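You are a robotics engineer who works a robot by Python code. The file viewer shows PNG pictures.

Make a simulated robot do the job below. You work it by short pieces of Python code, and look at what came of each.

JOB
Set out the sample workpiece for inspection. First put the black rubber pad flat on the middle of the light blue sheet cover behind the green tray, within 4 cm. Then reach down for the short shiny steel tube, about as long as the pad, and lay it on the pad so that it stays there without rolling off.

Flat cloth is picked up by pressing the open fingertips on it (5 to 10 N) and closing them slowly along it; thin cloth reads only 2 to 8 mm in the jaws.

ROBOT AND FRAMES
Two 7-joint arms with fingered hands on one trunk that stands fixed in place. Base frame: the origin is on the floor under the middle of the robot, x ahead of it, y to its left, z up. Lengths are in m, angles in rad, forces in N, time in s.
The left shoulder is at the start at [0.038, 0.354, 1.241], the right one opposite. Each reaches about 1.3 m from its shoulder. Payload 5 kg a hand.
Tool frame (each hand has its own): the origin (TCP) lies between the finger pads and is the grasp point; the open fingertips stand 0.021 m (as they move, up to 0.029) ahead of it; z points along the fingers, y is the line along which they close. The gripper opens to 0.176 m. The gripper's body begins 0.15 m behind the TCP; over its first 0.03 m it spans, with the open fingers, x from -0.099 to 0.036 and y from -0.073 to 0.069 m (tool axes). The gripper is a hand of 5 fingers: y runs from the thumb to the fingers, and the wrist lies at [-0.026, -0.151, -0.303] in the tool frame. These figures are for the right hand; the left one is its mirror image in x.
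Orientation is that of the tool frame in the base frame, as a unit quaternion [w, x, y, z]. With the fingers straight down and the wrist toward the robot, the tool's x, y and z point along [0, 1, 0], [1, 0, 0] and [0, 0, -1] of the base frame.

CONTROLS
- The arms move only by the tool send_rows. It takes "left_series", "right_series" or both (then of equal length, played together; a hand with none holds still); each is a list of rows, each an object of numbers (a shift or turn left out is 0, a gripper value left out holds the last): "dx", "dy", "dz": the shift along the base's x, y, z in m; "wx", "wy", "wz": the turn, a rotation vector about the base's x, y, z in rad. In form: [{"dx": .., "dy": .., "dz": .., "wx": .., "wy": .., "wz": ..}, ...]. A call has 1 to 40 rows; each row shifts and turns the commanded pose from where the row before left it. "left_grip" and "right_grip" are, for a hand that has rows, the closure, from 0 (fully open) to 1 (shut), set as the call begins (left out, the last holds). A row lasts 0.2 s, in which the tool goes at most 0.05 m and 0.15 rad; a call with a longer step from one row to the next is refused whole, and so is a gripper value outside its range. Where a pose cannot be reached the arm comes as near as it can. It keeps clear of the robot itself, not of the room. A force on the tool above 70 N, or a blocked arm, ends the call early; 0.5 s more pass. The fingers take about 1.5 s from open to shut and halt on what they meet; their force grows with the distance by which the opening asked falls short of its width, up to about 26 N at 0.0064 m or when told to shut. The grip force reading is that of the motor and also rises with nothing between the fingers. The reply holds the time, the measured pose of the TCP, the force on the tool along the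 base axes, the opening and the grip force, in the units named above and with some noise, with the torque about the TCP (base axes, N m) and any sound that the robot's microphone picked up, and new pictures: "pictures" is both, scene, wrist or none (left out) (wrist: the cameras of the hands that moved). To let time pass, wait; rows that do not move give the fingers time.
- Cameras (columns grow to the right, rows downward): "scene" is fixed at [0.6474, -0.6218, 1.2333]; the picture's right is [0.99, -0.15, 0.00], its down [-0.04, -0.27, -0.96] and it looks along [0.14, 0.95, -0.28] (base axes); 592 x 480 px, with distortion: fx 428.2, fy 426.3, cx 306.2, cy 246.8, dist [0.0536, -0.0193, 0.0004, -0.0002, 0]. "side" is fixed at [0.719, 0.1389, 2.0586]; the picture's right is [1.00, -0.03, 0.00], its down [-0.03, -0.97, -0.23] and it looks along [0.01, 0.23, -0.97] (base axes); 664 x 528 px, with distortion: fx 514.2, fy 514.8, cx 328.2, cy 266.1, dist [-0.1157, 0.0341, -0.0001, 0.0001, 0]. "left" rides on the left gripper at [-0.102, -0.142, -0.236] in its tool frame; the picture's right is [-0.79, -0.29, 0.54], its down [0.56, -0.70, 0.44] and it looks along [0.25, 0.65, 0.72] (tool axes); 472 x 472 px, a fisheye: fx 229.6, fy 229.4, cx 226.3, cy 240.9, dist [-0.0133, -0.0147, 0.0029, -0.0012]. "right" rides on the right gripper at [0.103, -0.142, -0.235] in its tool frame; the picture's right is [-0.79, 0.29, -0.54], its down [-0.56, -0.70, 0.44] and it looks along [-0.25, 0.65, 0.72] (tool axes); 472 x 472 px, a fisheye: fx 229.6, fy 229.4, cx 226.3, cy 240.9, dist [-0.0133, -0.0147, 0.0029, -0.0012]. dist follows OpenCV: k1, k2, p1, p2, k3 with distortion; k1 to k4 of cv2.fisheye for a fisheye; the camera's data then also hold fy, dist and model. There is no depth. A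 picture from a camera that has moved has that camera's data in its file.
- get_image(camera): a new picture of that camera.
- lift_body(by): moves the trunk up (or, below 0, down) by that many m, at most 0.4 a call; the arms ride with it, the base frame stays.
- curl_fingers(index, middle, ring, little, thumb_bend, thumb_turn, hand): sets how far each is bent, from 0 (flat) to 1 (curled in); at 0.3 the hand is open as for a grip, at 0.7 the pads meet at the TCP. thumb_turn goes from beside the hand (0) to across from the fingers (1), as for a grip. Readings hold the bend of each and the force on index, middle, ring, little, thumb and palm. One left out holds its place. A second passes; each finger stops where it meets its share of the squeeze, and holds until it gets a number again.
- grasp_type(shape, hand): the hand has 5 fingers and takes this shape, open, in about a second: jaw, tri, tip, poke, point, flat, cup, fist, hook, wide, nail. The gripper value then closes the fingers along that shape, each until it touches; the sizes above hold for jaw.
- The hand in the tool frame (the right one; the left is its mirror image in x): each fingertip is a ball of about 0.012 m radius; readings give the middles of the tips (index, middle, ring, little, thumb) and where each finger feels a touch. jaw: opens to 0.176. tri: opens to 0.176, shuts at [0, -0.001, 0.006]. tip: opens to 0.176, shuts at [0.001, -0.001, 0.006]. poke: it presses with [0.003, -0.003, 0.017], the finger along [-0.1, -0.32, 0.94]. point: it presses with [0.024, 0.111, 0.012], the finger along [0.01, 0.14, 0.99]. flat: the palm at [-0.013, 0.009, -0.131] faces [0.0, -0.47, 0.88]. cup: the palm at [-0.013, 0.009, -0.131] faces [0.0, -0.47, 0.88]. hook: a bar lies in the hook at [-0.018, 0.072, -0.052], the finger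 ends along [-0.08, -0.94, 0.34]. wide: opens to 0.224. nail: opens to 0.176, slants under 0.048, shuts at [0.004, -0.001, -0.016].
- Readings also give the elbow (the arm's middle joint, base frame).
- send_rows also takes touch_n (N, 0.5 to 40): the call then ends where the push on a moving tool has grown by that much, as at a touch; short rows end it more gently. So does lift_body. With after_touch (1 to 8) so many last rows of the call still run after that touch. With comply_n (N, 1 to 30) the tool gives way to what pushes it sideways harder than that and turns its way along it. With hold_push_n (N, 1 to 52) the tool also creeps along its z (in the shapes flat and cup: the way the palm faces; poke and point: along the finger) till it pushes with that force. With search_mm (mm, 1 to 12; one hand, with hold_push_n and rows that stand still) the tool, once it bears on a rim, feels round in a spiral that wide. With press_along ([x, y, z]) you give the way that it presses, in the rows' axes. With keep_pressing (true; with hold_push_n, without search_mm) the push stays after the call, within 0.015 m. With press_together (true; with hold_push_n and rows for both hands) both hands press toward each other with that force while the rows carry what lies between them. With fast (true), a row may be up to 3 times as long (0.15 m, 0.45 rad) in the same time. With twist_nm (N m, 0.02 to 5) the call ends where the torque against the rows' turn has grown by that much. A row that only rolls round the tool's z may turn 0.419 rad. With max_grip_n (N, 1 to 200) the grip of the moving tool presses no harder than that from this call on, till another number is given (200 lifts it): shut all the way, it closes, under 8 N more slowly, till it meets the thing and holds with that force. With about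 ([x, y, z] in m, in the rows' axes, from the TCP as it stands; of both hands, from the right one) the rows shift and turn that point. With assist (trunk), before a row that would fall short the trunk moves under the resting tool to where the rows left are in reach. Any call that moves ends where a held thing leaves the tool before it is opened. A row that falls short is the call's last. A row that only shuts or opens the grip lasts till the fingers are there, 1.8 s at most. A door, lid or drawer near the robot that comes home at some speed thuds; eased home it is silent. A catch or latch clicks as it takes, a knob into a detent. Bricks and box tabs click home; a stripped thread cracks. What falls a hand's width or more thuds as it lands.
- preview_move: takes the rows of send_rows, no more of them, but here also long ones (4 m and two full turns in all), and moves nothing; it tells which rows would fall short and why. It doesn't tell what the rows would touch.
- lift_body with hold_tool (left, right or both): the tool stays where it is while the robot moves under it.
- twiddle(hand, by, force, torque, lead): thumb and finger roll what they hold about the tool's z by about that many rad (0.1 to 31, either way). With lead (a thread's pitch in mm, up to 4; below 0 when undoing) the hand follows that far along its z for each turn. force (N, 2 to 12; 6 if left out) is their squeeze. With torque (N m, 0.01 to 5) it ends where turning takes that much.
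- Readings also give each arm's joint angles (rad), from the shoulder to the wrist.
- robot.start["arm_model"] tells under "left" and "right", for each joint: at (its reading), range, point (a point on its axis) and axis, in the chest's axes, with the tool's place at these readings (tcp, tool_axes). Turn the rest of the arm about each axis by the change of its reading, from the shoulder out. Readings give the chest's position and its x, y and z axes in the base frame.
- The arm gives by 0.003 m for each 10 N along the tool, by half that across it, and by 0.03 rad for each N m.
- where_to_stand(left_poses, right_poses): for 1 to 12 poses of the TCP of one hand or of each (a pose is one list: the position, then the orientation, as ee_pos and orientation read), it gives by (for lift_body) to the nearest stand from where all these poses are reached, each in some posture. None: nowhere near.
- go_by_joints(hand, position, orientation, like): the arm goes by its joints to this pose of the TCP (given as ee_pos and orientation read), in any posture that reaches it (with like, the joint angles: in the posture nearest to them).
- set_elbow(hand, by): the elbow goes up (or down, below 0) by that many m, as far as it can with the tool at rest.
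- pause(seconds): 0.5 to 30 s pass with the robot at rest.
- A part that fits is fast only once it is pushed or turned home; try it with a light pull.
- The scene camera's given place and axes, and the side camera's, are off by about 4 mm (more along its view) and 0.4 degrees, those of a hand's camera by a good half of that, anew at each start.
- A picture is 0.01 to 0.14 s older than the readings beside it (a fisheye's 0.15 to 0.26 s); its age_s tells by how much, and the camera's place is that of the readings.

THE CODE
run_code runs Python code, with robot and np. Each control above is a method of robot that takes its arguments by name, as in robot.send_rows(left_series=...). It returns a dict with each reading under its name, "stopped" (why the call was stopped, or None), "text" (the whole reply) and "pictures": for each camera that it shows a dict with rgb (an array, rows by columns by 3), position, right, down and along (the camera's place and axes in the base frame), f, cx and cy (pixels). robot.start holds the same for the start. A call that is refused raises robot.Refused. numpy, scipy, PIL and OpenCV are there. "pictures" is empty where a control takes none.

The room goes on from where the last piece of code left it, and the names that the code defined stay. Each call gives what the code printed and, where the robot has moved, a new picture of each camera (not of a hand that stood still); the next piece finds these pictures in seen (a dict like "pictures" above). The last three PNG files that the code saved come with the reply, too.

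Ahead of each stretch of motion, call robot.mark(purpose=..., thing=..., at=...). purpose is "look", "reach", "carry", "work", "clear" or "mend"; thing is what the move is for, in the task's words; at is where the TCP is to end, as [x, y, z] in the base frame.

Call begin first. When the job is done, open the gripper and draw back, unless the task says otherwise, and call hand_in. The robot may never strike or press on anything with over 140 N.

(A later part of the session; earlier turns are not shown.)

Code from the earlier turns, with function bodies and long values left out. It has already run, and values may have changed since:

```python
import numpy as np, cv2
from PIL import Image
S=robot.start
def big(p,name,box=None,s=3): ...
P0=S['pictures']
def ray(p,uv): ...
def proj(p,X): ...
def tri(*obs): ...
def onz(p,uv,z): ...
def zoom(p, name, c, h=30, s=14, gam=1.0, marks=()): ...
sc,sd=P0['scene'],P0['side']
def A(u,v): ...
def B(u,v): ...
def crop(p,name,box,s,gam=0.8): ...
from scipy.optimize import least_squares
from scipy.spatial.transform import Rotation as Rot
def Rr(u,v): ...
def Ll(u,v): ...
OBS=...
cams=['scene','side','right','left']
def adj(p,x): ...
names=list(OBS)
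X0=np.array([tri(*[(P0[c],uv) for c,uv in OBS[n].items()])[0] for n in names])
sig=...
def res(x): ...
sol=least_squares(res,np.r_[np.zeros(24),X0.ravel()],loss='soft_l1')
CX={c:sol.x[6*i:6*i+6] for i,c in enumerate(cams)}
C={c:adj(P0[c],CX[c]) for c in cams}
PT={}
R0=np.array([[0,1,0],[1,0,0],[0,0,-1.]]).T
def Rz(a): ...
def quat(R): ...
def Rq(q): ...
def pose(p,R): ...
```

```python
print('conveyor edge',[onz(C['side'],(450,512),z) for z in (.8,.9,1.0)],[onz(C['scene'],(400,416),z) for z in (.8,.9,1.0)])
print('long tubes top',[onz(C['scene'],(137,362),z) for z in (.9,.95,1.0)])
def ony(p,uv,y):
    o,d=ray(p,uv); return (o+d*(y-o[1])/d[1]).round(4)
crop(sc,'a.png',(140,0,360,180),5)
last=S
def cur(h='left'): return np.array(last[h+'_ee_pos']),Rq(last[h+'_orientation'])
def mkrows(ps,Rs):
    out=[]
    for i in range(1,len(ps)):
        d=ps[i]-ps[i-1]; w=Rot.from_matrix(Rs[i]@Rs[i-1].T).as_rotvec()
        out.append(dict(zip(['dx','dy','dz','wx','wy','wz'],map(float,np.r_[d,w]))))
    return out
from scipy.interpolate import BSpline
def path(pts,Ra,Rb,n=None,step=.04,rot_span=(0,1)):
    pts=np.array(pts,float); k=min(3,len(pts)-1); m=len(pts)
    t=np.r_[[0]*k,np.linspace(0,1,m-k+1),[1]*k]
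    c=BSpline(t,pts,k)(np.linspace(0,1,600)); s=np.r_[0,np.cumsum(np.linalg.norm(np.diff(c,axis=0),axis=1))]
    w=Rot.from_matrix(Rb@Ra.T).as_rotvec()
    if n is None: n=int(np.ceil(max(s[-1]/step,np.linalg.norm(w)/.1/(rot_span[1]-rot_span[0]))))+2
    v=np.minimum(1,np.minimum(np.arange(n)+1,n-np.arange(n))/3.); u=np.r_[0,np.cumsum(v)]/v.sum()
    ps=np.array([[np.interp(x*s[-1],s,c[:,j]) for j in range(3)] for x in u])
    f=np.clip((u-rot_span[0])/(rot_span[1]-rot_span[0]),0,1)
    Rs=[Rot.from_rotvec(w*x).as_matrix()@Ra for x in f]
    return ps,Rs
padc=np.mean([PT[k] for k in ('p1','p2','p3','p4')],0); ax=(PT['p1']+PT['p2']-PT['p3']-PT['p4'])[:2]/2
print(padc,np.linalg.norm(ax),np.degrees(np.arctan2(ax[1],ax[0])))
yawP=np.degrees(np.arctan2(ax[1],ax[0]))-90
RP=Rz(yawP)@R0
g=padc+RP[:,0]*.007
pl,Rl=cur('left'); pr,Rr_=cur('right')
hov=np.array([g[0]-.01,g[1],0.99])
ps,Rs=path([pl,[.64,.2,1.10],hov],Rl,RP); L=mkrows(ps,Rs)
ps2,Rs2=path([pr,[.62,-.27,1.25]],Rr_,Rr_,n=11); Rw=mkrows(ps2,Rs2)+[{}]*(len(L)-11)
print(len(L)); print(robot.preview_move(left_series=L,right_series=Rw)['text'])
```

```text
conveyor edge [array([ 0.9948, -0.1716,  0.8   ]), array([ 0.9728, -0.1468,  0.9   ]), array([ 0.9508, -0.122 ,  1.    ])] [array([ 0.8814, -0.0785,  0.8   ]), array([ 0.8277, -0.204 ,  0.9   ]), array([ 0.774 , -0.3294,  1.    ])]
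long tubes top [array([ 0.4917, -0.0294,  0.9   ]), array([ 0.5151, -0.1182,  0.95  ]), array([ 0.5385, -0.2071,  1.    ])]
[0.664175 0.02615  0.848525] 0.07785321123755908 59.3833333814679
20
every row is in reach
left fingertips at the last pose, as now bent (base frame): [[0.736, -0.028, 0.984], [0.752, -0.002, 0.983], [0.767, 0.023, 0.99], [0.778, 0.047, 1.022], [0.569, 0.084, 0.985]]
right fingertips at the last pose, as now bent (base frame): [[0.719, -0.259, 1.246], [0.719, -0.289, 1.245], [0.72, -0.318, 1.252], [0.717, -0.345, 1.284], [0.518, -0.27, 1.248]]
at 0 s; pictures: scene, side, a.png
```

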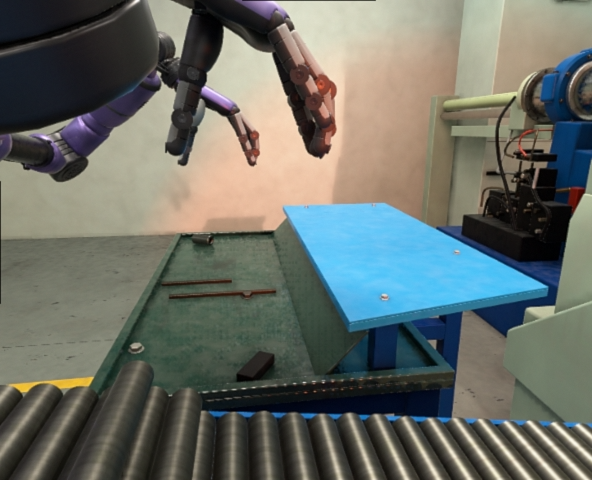

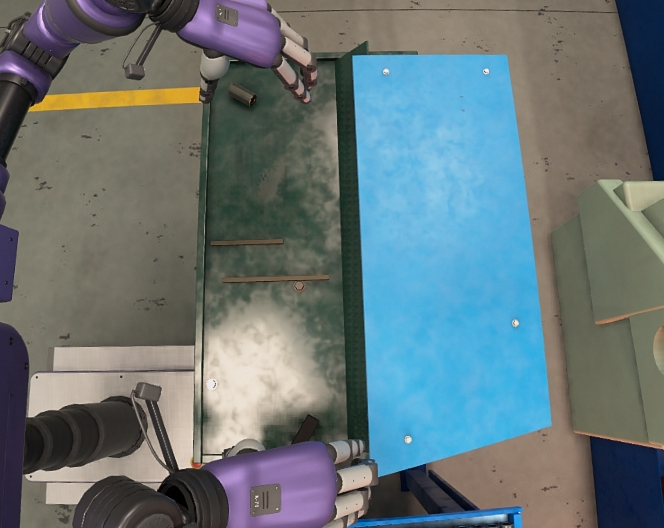

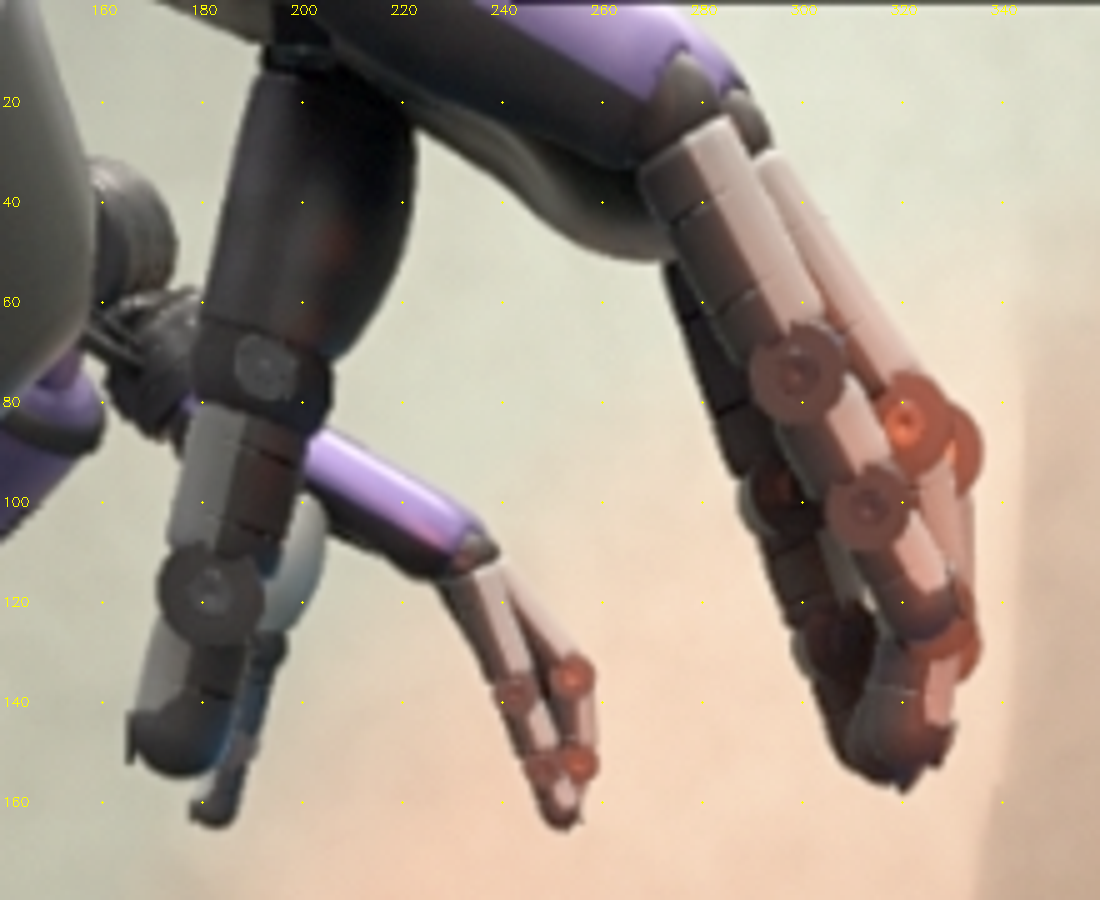

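```python
def show(r,h='left'):
    print('stopped',r['stopped'],'t',r['time_s'])
    for k in ('ee_pos','orientation','ft_force','ft_torque','opening','finger_force','finger forces','fingertips','joint angles','elbow'):
        print(' ',k,r.get(h+'_'+k))
    print('  chest',r.get('chest position'))
robot.mark(purpose='reach',thing='black rubber pad',at=[float(g[0]),float(g[1]),0.857])
last=robot.send_rows(left_series=L,right_series=Rw,left_grip=0.70)
print(last['text'])
```

```text
time_s: 5.8
left_ee_pos: [0.6544, 0.0343, 0.9894]
left_orientation: [0.0, 0.867, 0.499, 0.0]
left_ft_force: [-0.3, -0.3, -0.7]
left_ft_torque: [-0.03, 0.01, -0.02]
left_opening: 0.0524
left_finger_force: 0.0
left_shape: jaw
left_bend: [0.58, 0.58, 0.58, 0.58, 0.58, 1.0]
left_finger forces: [0.1, 0.1, 0.0, 0.1, 0.1, 0.0]
left_fingertips: [[-0.0101, 0.0388, 0.0064], [0.019, 0.0397, 0.0072], [0.0478, 0.0404, -0.0004], [0.0736, 0.0438, -0.021], [-0.0001, -0.0401, 0.0045]]
left_joint angles: [1.23, 0.431, -0.993, 2.128, 0.876, -1.691, 0.836]
left_elbow: [0.4748, 0.5351, 1.0724]
right_ee_pos: [0.6202, -0.2703, 1.2499]
right_orientation: [0.0, 0.708, 0.707, 0.0]
right_ft_force: [-0.6, -0.6, -0.4]
right_ft_torque: [-0.01, -0.04, -0.01]
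right_opening: 0.1758
right_finger_force: 0.0
right_shape: jaw
right_bend: [0.3, 0.3, 0.3, 0.3, 0.3, 0.97]
right_finger forces: [0.0, 0.0, 0.0, 0.0, 0.0, 0.1]
right_fingertips: [[0.011, 0.1003, 0.0059], [-0.0196, 0.1, 0.0072], [-0.0478, 0.1014, -0.0002], [-0.0757, 0.0975, -0.0319], [0.0009, -0.1007, 0.0035]]
right_joint angles: [2.035, 0.871, -1.255, 2.15, 1.487, -1.756, 1.244]
right_elbow: [0.3559, -0.714, 1.387]
left joints allow a turn about the tool's z of: [3.665, -2.618]
right joints allow a turn about the tool's z of: [2.443, -3.665]
trunk travel left (down, up): [-0.4, 0.401]
chest position: [0.0356, -0.0002, 1.2418]
chest axes: [[0.9965, -0.0001, -0.0841], [0.0001, 1.0, 0.0], [0.0841, 0.0, 0.9965]]
at 6 s; pictures: scene, right, left, side
```

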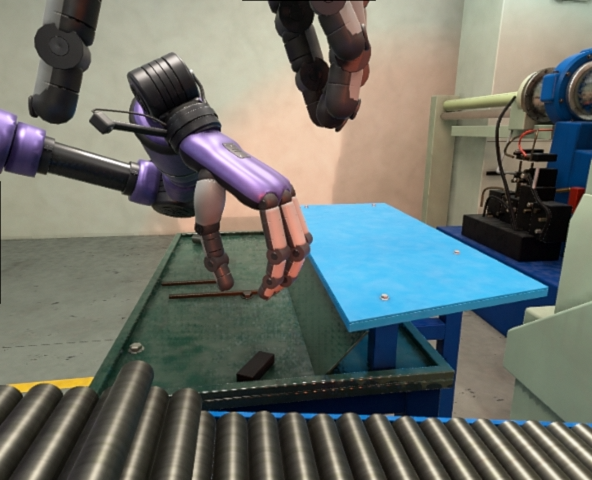

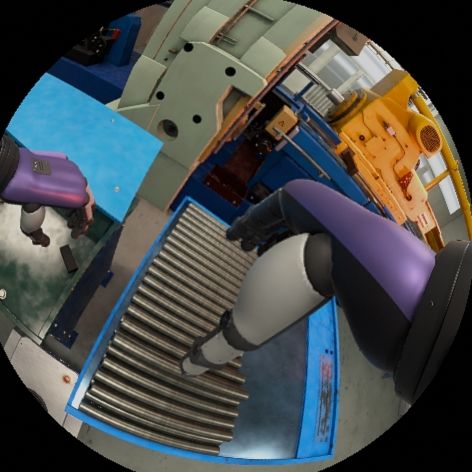

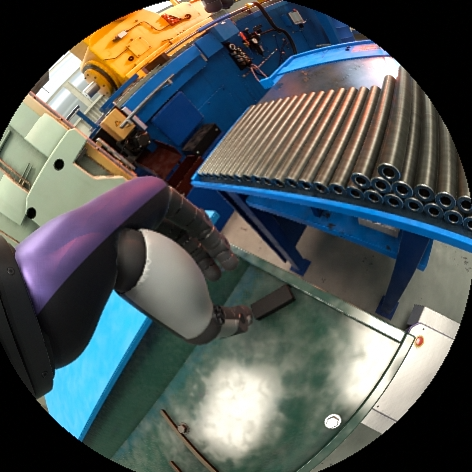

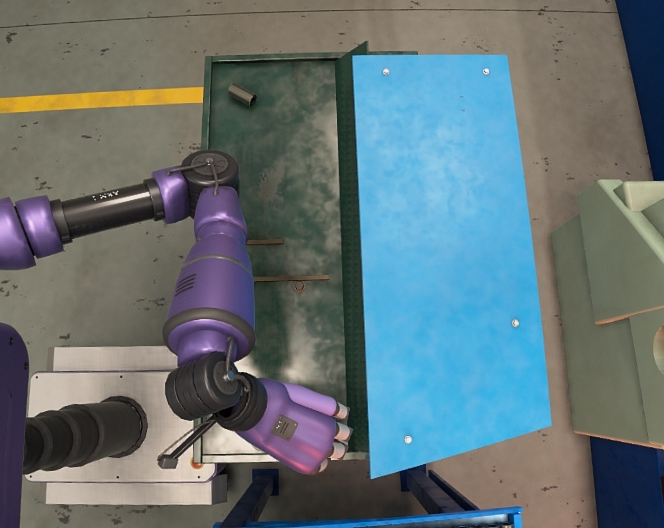

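```python
def cam(n,pics=None): return adj((pics or seen)[n],CX[n])
P1=dict(seen)
pk=[PT[k] for k in ('p1','p2','p3','p4')]
zoom(cam('left'),'a.png',(268,300),45,10,.6,marks=pk+[[.65,-.016,.845],[.7,-.016,.845],[.6,-.016,.845]])
crop(seen['scene'],'b.png',(180,160,380,400),4)
crop(seen['side'],'c.png',(260,360,400,490),7)
pl,Rl=cur()
tips=[pl+Rl@np.array(t) for t in last['left_fingertips']]
print(np.round(tips,4)); print([proj(C['scene'],t).round(1) for t in tips])
```

```text
[[0.6829 0.0061 0.983 ]
 [0.6983 0.0308 0.9822]
 [0.7133 0.0553 0.9898]
 [0.7292 0.0759 1.0104]
 [0.6197 0.0544 0.9849]]
[array([265.9, 292.6]), array([274.4, 286.9]), array([282.1, 277. ]), array([290. , 261.4]), array([225.6, 282.9])]
at 6 s; pictures: a.png, b.png, c.png
```

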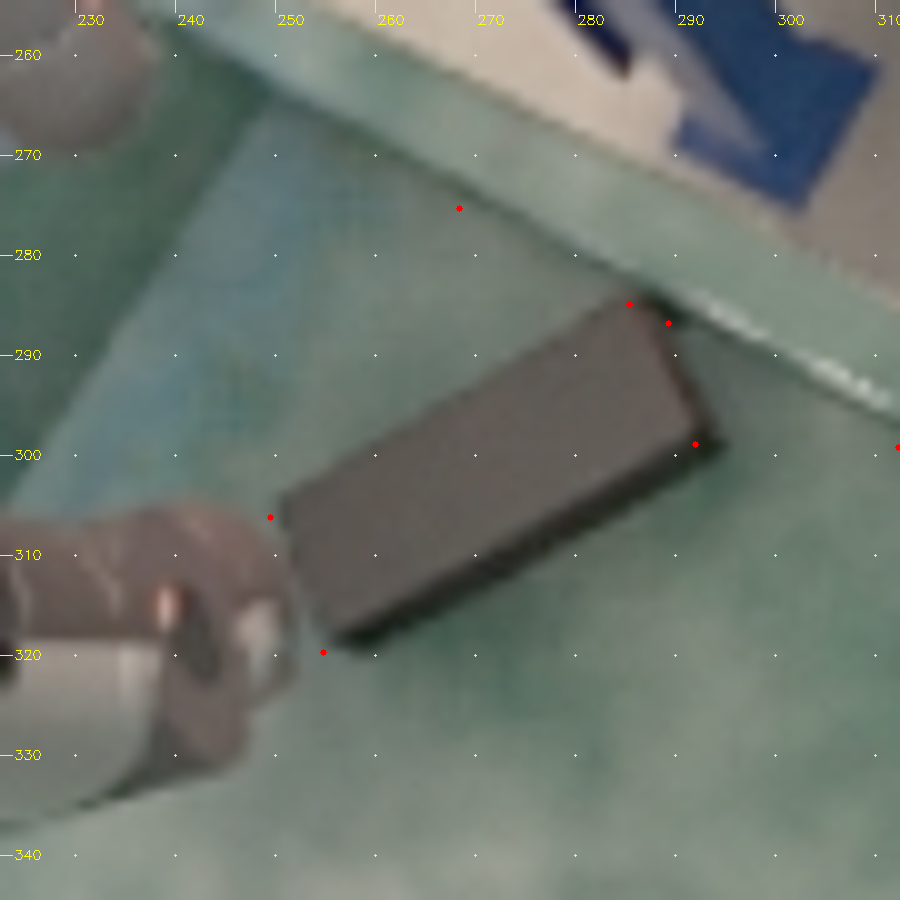

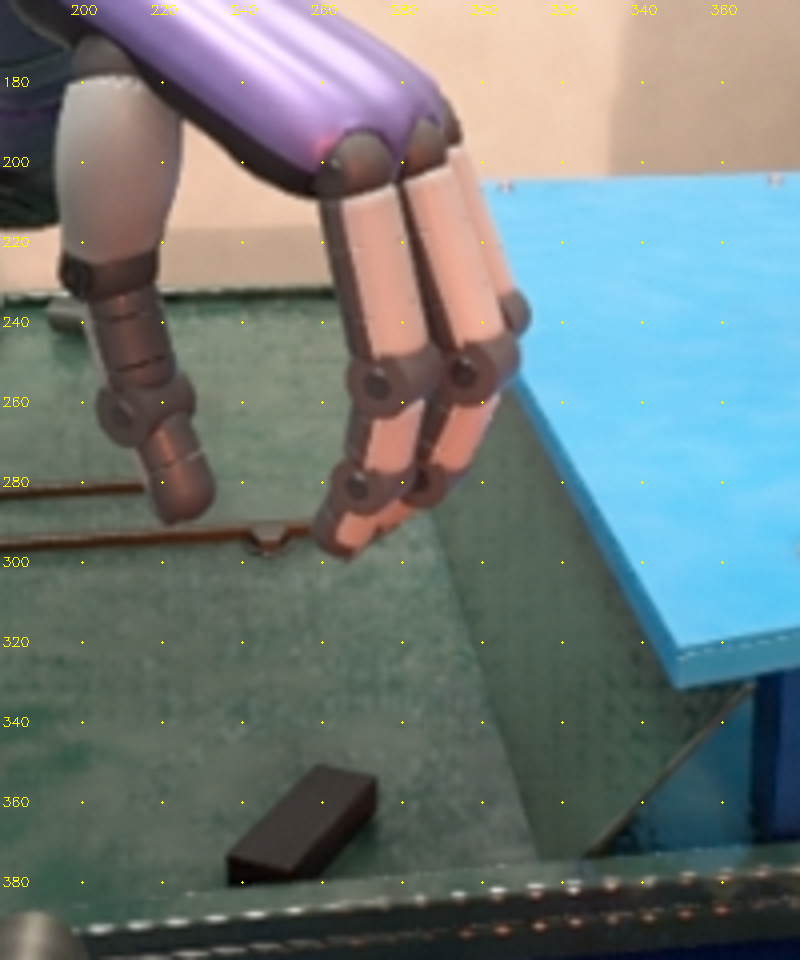

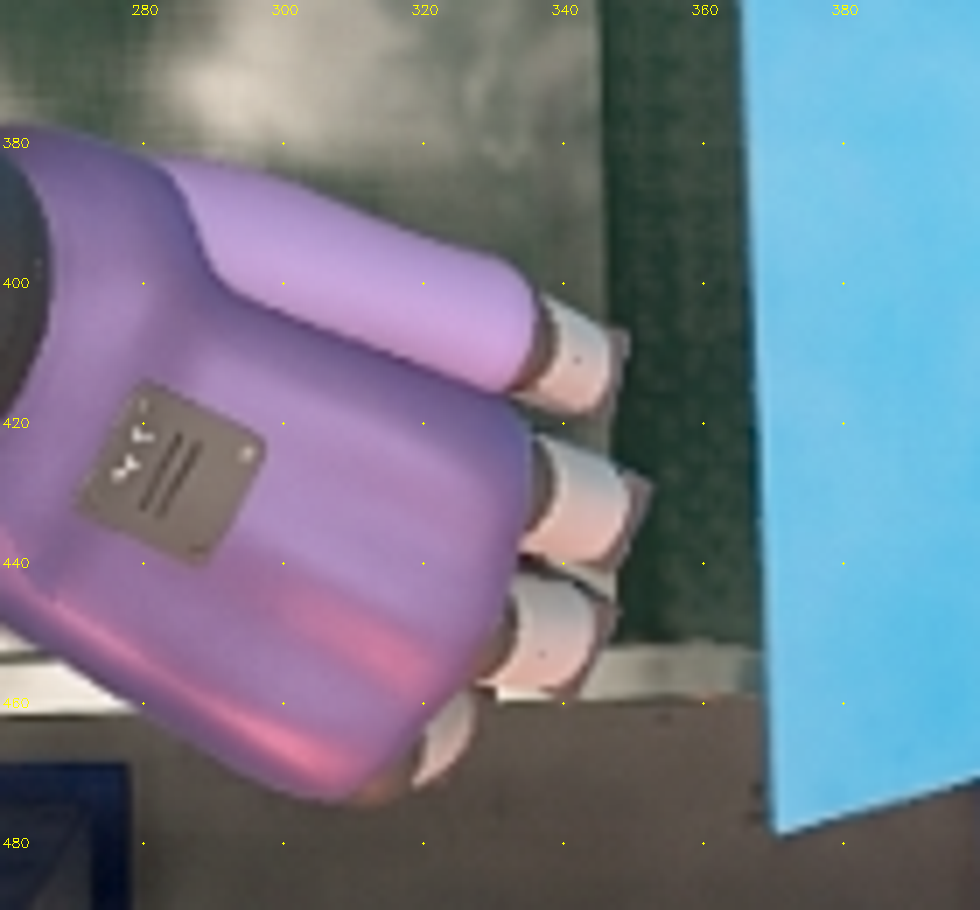

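```python
cl=cam('left')
q=np.array([onz(cl,uv,.8485) for uv in [(255.5,318),(250.3,304.3),(286,283.5),(292,297)]]); print(q,q.mean(0))
print('knuckle',onz(C['side'],(352.5,429),1.05))
padc2=(q.mean(0)*.7+padc*.3)
g=padc2+RP[:,0]*.007
pl,Rl=cur()
ps,Rs=path([pl,[g[0],g[1],.93],[g[0],g[1],.866]],Rl,RP,n=7)
last=robot.send_rows(left_series=mkrows(ps,Rs)); show(last)
if not last['stopped']:
    pl,Rl=cur(); e=g-pl
    last=robot.send_rows(left_series=[{'dx':float(e[0]),'dy':float(e[1]),'dz':-.005}]+[{'dz':-.003}]*5+[{'dz':.0015}],touch_n=2.5,after_touch=1); show(last); print(last['text'][:300])
print(g)
```

```text
[[ 0.6724  0.0638  0.8485]
 [ 0.6977  0.0484  0.8485]
 [ 0.6576 -0.018   0.8485]
 [ 0.6337 -0.0023  0.8485]] [0.66535  0.022975 0.8485  ]
knuckle [0.7634 0.0487 1.05  ]
stopped None t 7.5
  ee_pos [0.6679, 0.0286, 0.8665]
  orientation [0.001, 0.869, 0.495, 0.0]
  ft_force [-0.9, 0.4, -0.1]
  ft_torque [-0.01, -0.05, 0.01]
  opening 0.0524
  finger_force 0.1
  finger forces [0.1, 0.1, 0.0, 0.0, 0.0, 0.0]
  fingertips [[-0.0101, 0.0388, 0.0064], [0.019, 0.0397, 0.0072], [0.0478, 0.0404, -0.0004], [0.0736, 0.0438, -0.021], [-0.0001, -0.0401, 0.0045]]
  joint angles [1.082, 0.466, -1.096, 2.082, 0.71, -1.52, 0.794]
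  elbow [0.4357, 0.548, 1.0082]
  chest [0.0358, -0.0, 1.2412]
stopped stopped in row 7 (left hand): the force on the tool changed by as much as was asked; the commanded pose now lies on the row's line, as far along as the tool got t 9.4
  ee_pos [0.67, 0.0292, 0.8506]
  orientation [0.001, 0.869, 0.495, 0.0]
  ft_force [-1.1, 0.1, 0.7]
  ft_torque [0.03, -0.04, 0.02]
  opening 0.0526
  finger_force 0.0
  finger forces [0.2, 0.1, 0.1, 0.0, 0.2, 0.1]
  fingertips [[-0.0101, 0.0388, 0.0064], [0.019, 0.0397, 0.0072], [0.0478, 0.0404, -0.0004], [0.0736, 0.0438, -0.021], [-0.0001, -0.0401, 0.0045]]
  joint angles [1.063, 0.471, -1.105, 2.072, 0.689, -1.497, 0.787]
  elbow [0.434, 0.5509, 1.0006]
  chest [0.0358, -0.0002, 1.2412]
time_s: 9.4
left_ee_pos: [0.67, 0.0292, 0.8506]
left_orientation: [0.001, 0.869, 0.495, 0.0]
left_ft_force: [-1.1, 0.1, 0.7]
left_ft_torque: [0.03, -0.04, 0.02]
left_opening: 0.0526
left_finger_force: 0.0
left_shape: jaw
left_bend: [0.58, 0.58, 0.58, 0.58, 0.58, 1.0]
left_finger forces: [0.2, 0.1, 0
[0.66856254 0.02995166 0.8485075 ]
at 9 s; pictures: scene, left, side
```

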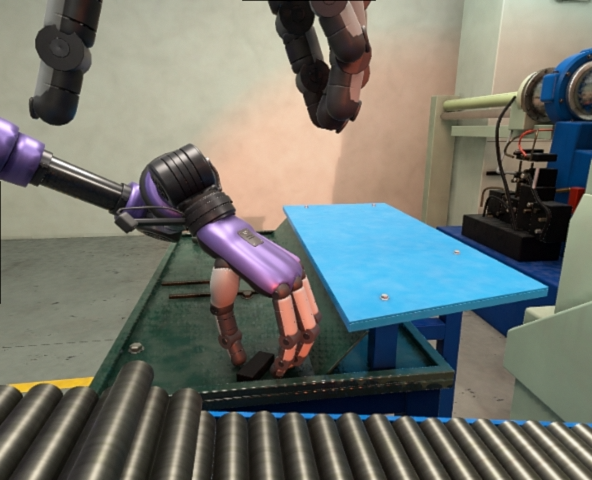

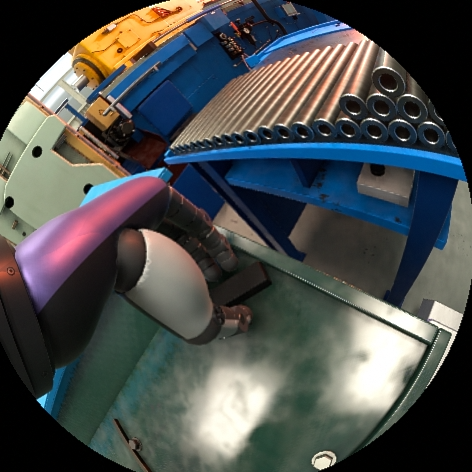

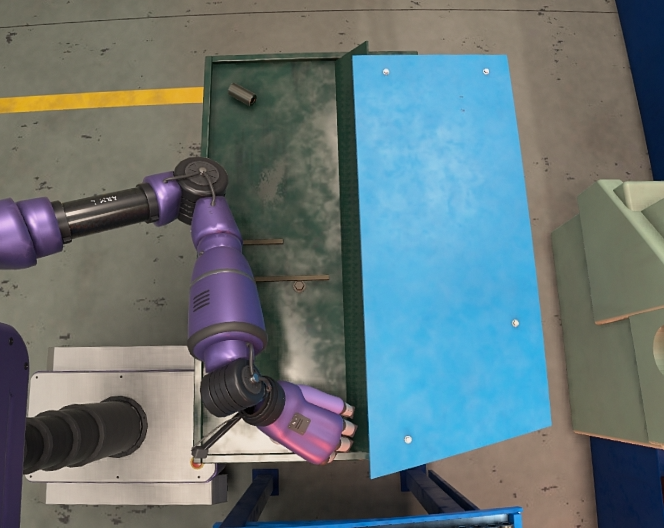

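```python
last=robot.send_rows(left_series=[{}],left_grip=1.0,max_grip_n=10,pictures='both'); show(last)
pp=last['pictures']
a=zoom(pp['scene'],None,(262,360),40,10,.6);b=zoom(pp['left'],None,(235,290),50,8,.6)
Image.fromarray(np.hstack([a,b])).save('a.png')
```

```text
stopped None t 10.1
  ee_pos [0.6701, 0.0293, 0.8507]
  orientation [0.001, 0.869, 0.495, 0.0]
  ft_force [-0.3, 0.2, 0.7]
  ft_torque [0.02, 0.0, 0.0]
  opening 0.0374
  finger_force 0.1
  finger forces [0.4, 0.1, 0.1, 0.0, 0.4, 0.1]
  fingertips [[-0.0103, 0.029, 0.0074], [0.019, 0.029, 0.0067], [0.0486, 0.0325, 0.0002], [0.0754, 0.0354, -0.0208], [-0.0002, -0.0339, 0.0053]]
  joint angles [1.063, 0.471, -1.105, 2.072, 0.689, -1.497, 0.787]
  elbow [0.434, 0.5509, 1.0006]
  chest [0.0358, -0.0002, 1.2412]
at 10 s; pictures: scene, left, side, a.png
```

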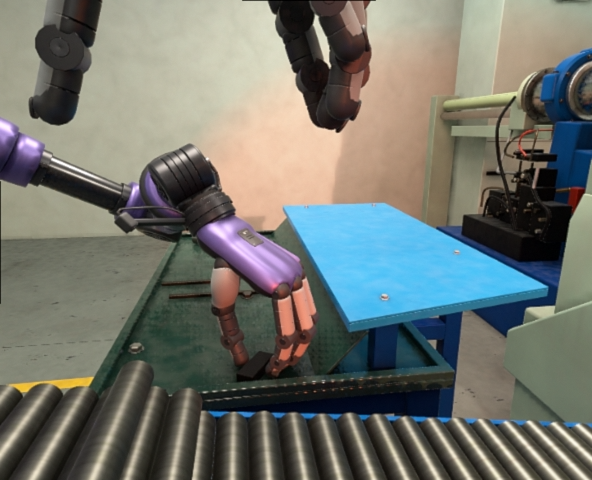

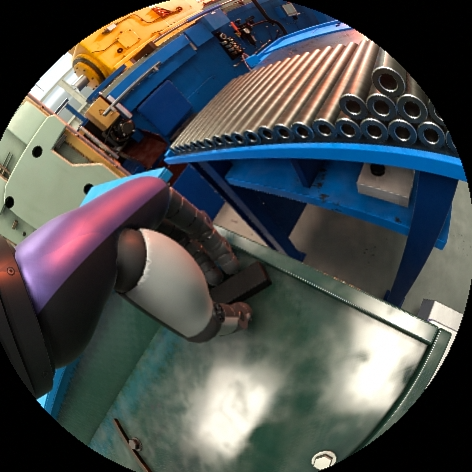

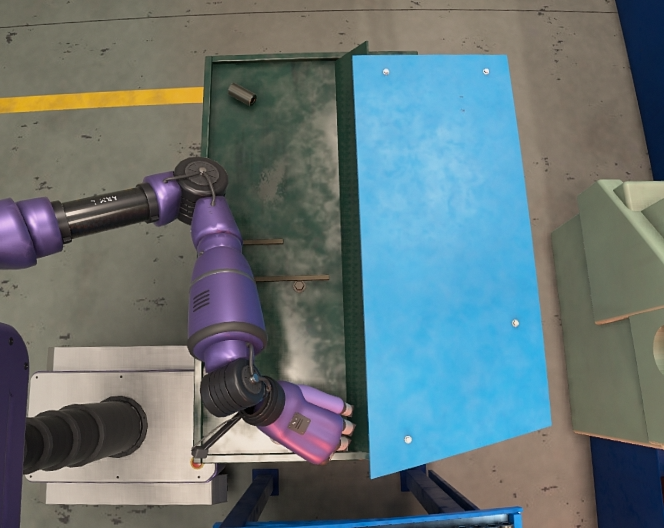

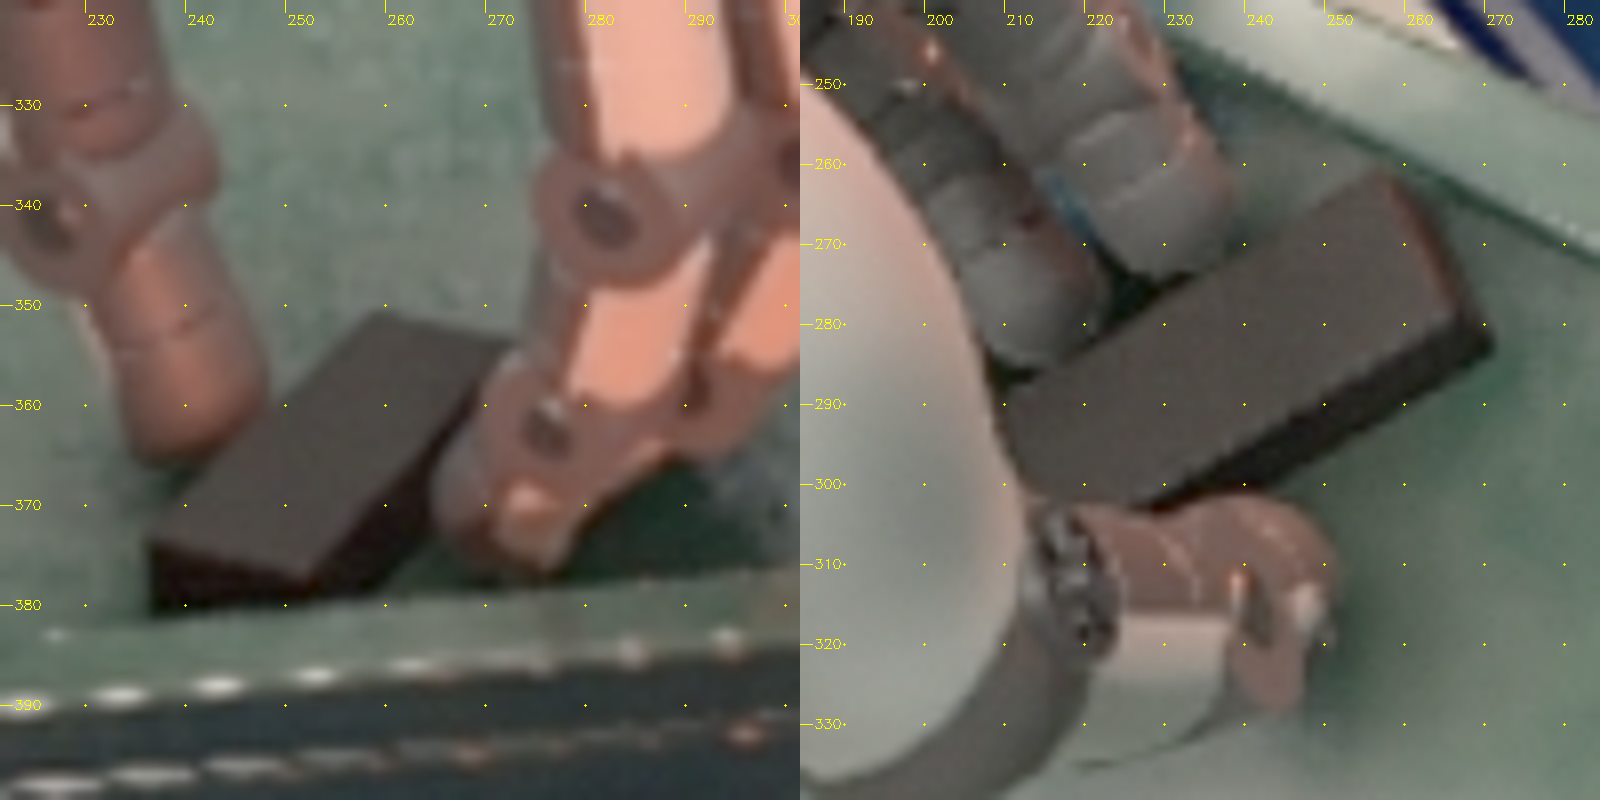

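```python
last=robot.send_rows(left_series=[{}]*3,pictures='both'); show(last)
pp=last['pictures']
a=zoom(pp['scene'],None,(262,360),40,10,.6);b=zoom(pp['left'],None,(235,290),50,8,.6)
Image.fromarray(np.hstack([a,b])).save('a.png')
```

```text
stopped None t 11.0
  ee_pos [0.6699, 0.0293, 0.8504]
  orientation [0.001, 0.869, 0.495, 0.0]
  ft_force [0.0, -0.7, -0.3]
  ft_torque [0.01, 0.0, 0.05]
  opening 0.0278
  finger_force 10.5
  finger forces [5.4, 2.8, 0.0, 0.0, 8.8, 0.0]
  fingertips [[-0.0098, 0.0234, 0.0068], [0.0188, 0.024, 0.0076], [0.0475, 0.0194, -0.0002], [0.0755, 0.022, -0.0211], [-0.0006, -0.0298, 0.0052]]
  joint angles [1.063, 0.471, -1.105, 2.072, 0.689, -1.497, 0.787]
  elbow [0.434, 0.5509, 1.0006]
  chest [0.0358, -0.0002, 1.2412]
at 11 s; pictures: scene, left, side, a.png
```

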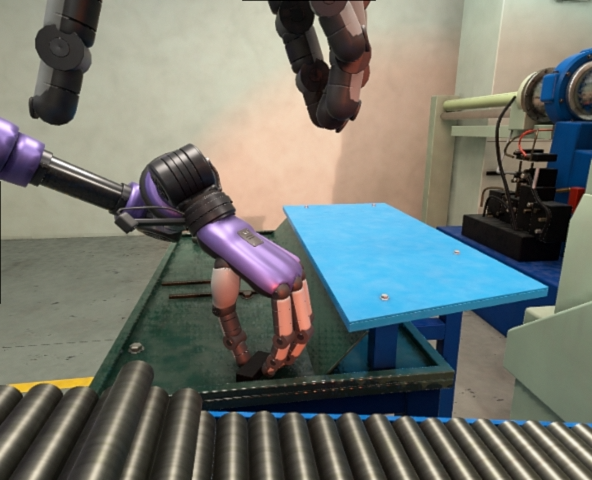

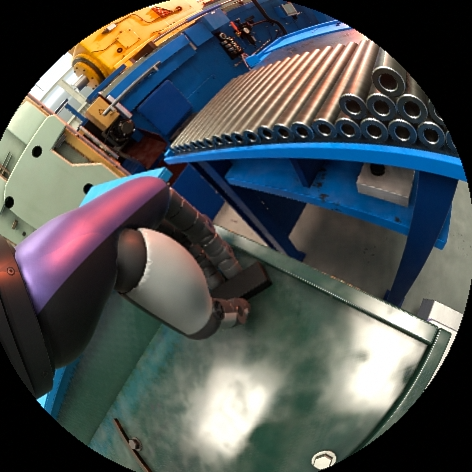

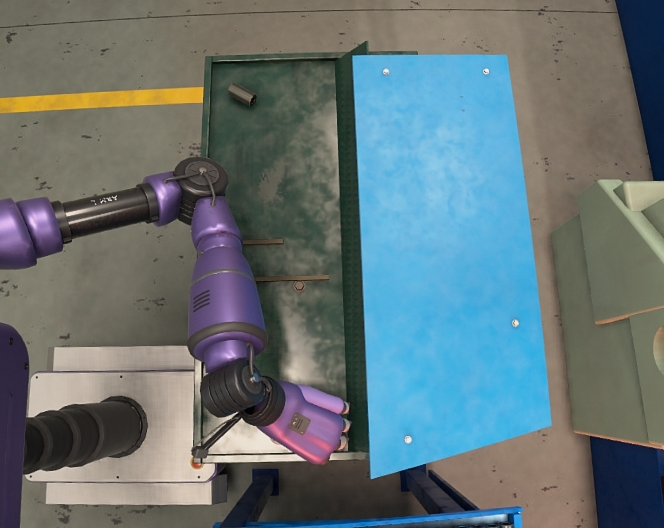

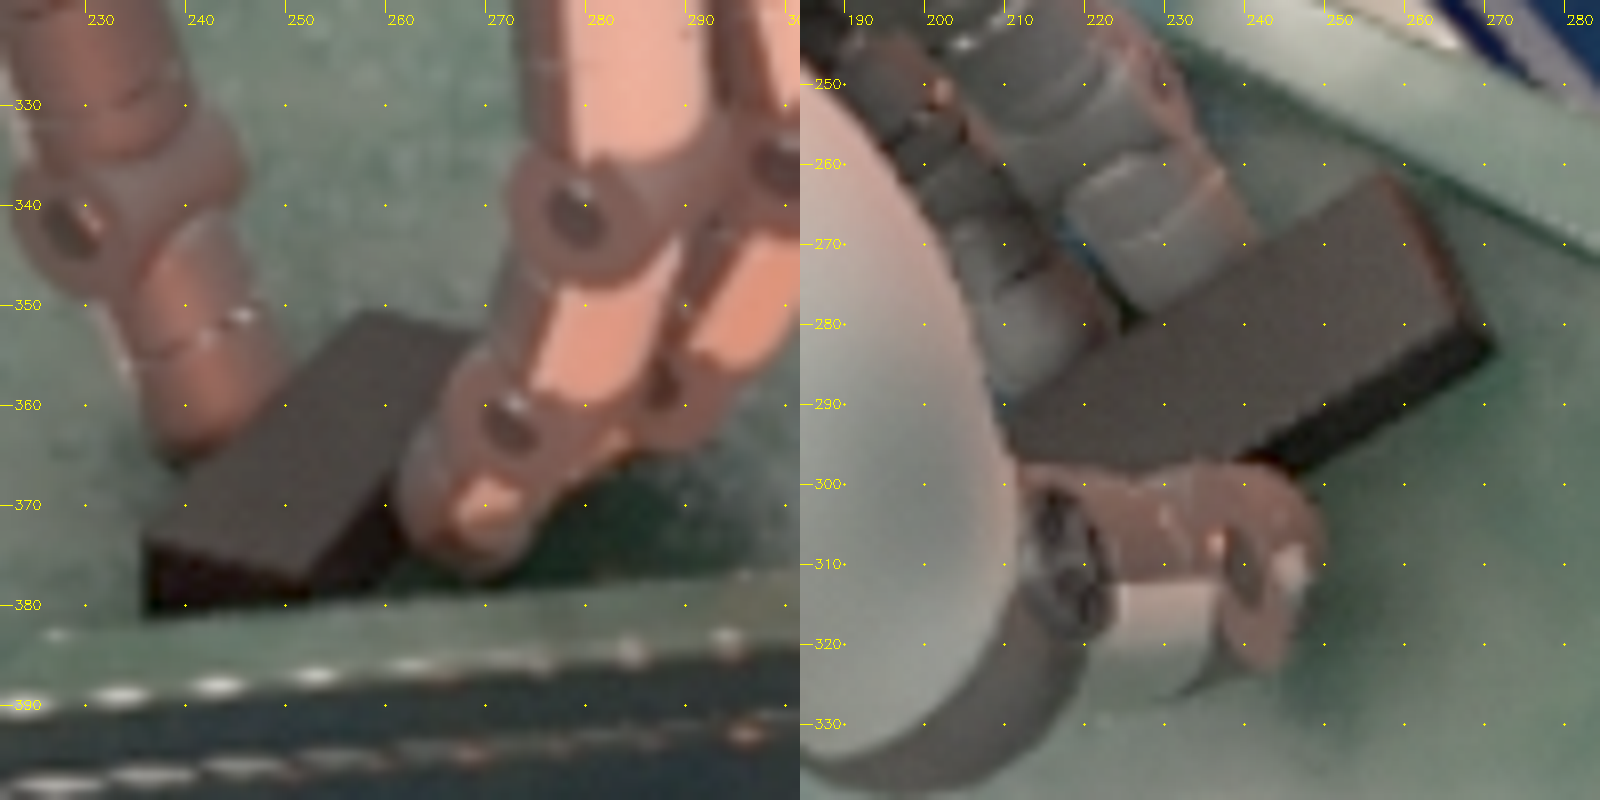

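```python
zP=last['left_ee_pos'][2]
MID=np.array([.992,.44,.957])
RC=Rz(0)@R0
tgt=MID-RC@np.array([-.0075,-.003,0]); tgt[2]=.957+(zP-.831)
pl,Rl=cur()
ps,Rs=path([pl,[pl[0]-.003,pl[1]+.005,1.0],[.72,.14,1.09],[tgt[0]-.01,tgt[1]-.01,1.10],[tgt[0],tgt[1],tgt[2]+.018]],Rl,RC,step=.04,rot_span=(.2,.85))
for p,R in zip(ps,Rs):
    k=p+R@np.array([.087,.045,-.01]); print(p.round(3),k.round(3))
L=mkrows(ps,Rs); pv=robot.preview_move(left_series=L)['text']; print(pv)
if 'every row is in reach' in pv:
    robot.mark(purpose='carry',thing='black rubber pad',at=[float(v) for v in tgt])
    last=robot.send_rows(left_series=L); show(last)
```

```text
[0.67  0.029 0.85 ] [0.753 0.081 0.86 ]
[0.67  0.03  0.863] [0.753 0.082 0.873]
[0.67  0.032 0.89 ] [0.753 0.084 0.9  ]
[0.672 0.038 0.928] [0.755 0.09  0.938]
[0.677 0.049 0.966] [0.76  0.101 0.976]
[0.687 0.067 0.999] [0.769 0.12  1.009]
[0.702 0.091 1.026] [0.782 0.148 1.036]
[0.721 0.119 1.045] [0.798 0.18  1.055]
[0.743 0.149 1.058] [0.817 0.213 1.068]
[0.766 0.179 1.068] [0.837 0.247 1.078]
[0.79  0.21  1.075] [0.858 0.28  1.085]
[0.815 0.24  1.08 ] [0.879 0.313 1.09 ]
[0.84  0.27  1.084] [0.901 0.346 1.094]
[0.865 0.3   1.085] [0.923 0.379 1.095]
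[0.891 0.33  1.084] [0.945 0.411 1.094]
[0.916 0.359 1.08 ] [0.966 0.443 1.09 ]
[0.942 0.388 1.071] [0.988 0.474 1.081]
[0.965 0.415 1.056] [1.01  0.502 1.066]
[0.985 0.437 1.03 ] [1.03  0.524 1.04 ]
[0.993 0.446 1.007] [1.038 0.533 1.017]
[0.995 0.448 0.994] [1.04  0.534 1.004]
every row is in reach
left fingertips at the last pose, as now bent (base frame): [[1.02, 0.438, 0.986], [1.02, 0.467, 0.986], [1.015, 0.496, 0.993], [1.018, 0.523, 1.014], [0.966, 0.448, 0.988]]
stopped None t 16.2
  ee_pos [0.9936, 0.4474, 0.9934]
  orientation [-0.004, 0.708, 0.706, 0.002]
  ft_force [0.0, 0.2, 0.2]
  ft_torque [-0.01, 0.03, 0.01]
  opening 0.0271
  finger_force 9.7
  finger forces [5.2, 3.2, 0.1, 0.1, 8.4, 0.0]
  fingertips [[-0.0112, 0.0238, 0.0072], [0.0188, 0.024, 0.0076], [0.0475, 0.0194, -0.0002], [0.0755, 0.022, -0.0211], [-0.0008, -0.0301, 0.0049]]
  joint angles [1.319, 0.668, -0.846, 1.335, 0.874, -1.403, 0.443]
  elbow [0.4324, 0.644, 1.1346]
  chest [0.036, 0.0001, 1.2394]
at 16 s; pictures: scene, left, side
```

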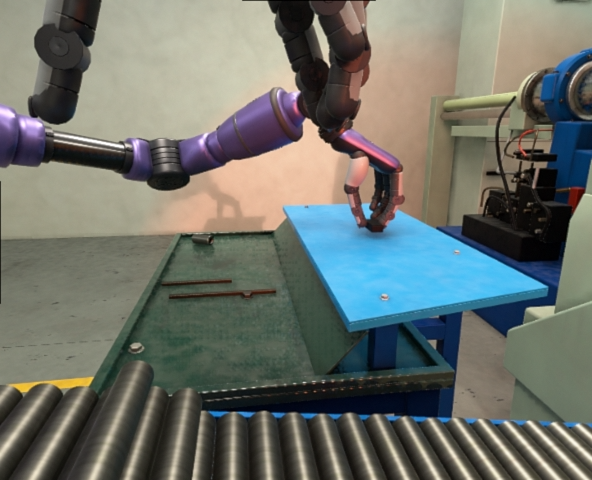

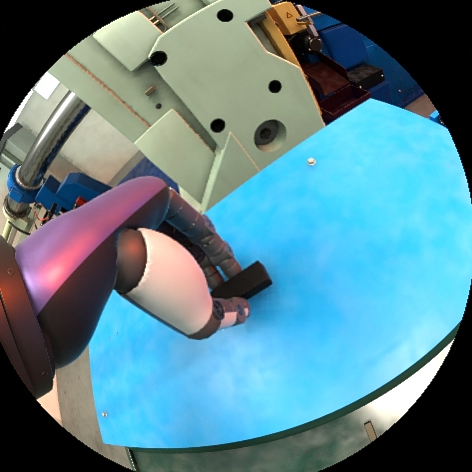

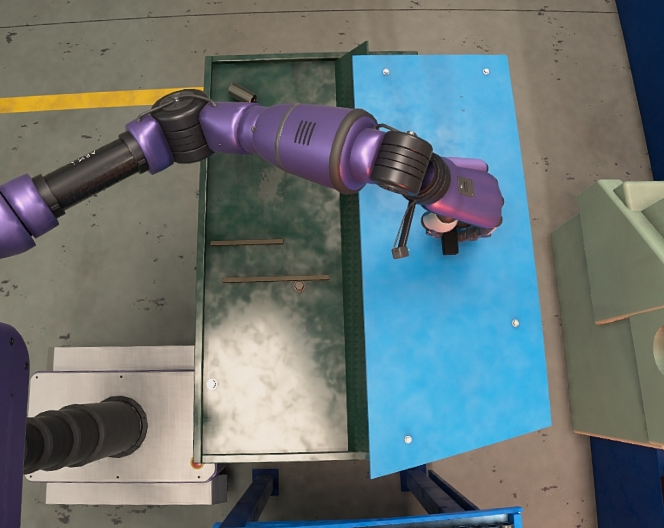

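```python
last=robot.send_rows(left_series=[{'dz':-.005}]*2+[{'dz':-.0025}]*6,touch_n=2.5,pictures='both'); show(last)
pp=last['pictures']
a=zoom(pp['scene'],None,(376,222),25,16,.6);b=zoom(pp['left'],None,(235,290),50,8,.6)
Image.fromarray(np.hstack([a,b])).save('a.png')
```

```text
stopped stopped in row 6 (left hand): the force on the tool changed by as much as was asked; the commanded pose now lies on the row's line, as far along as the tool got t 17.9
  ee_pos [0.9946, 0.4476, 0.9764]
  orientation [-0.002, 0.709, 0.706, 0.001]
  ft_force [0.3, 0.6, 1.2]
  ft_torque [0.05, -0.03, 0.03]
  opening 0.0272
  finger_force 10.3
  finger forces [6.8, 3.2, 0.1, 0.1, 8.9, 0.1]
  fingertips [[-0.0105, 0.0227, 0.0066], [0.0195, 0.0227, 0.0072], [0.0475, 0.0194, -0.0002], [0.0755, 0.022, -0.0211], [-0.0008, -0.0301, 0.0049]]
  joint angles [1.297, 0.67, -0.846, 1.335, 0.866, -1.384, 0.443]
  elbow [0.4302, 0.6433, 1.1242]
  chest [0.0358, -0.0, 1.2394]
at 18 s; pictures: scene, left, side, a.png
```

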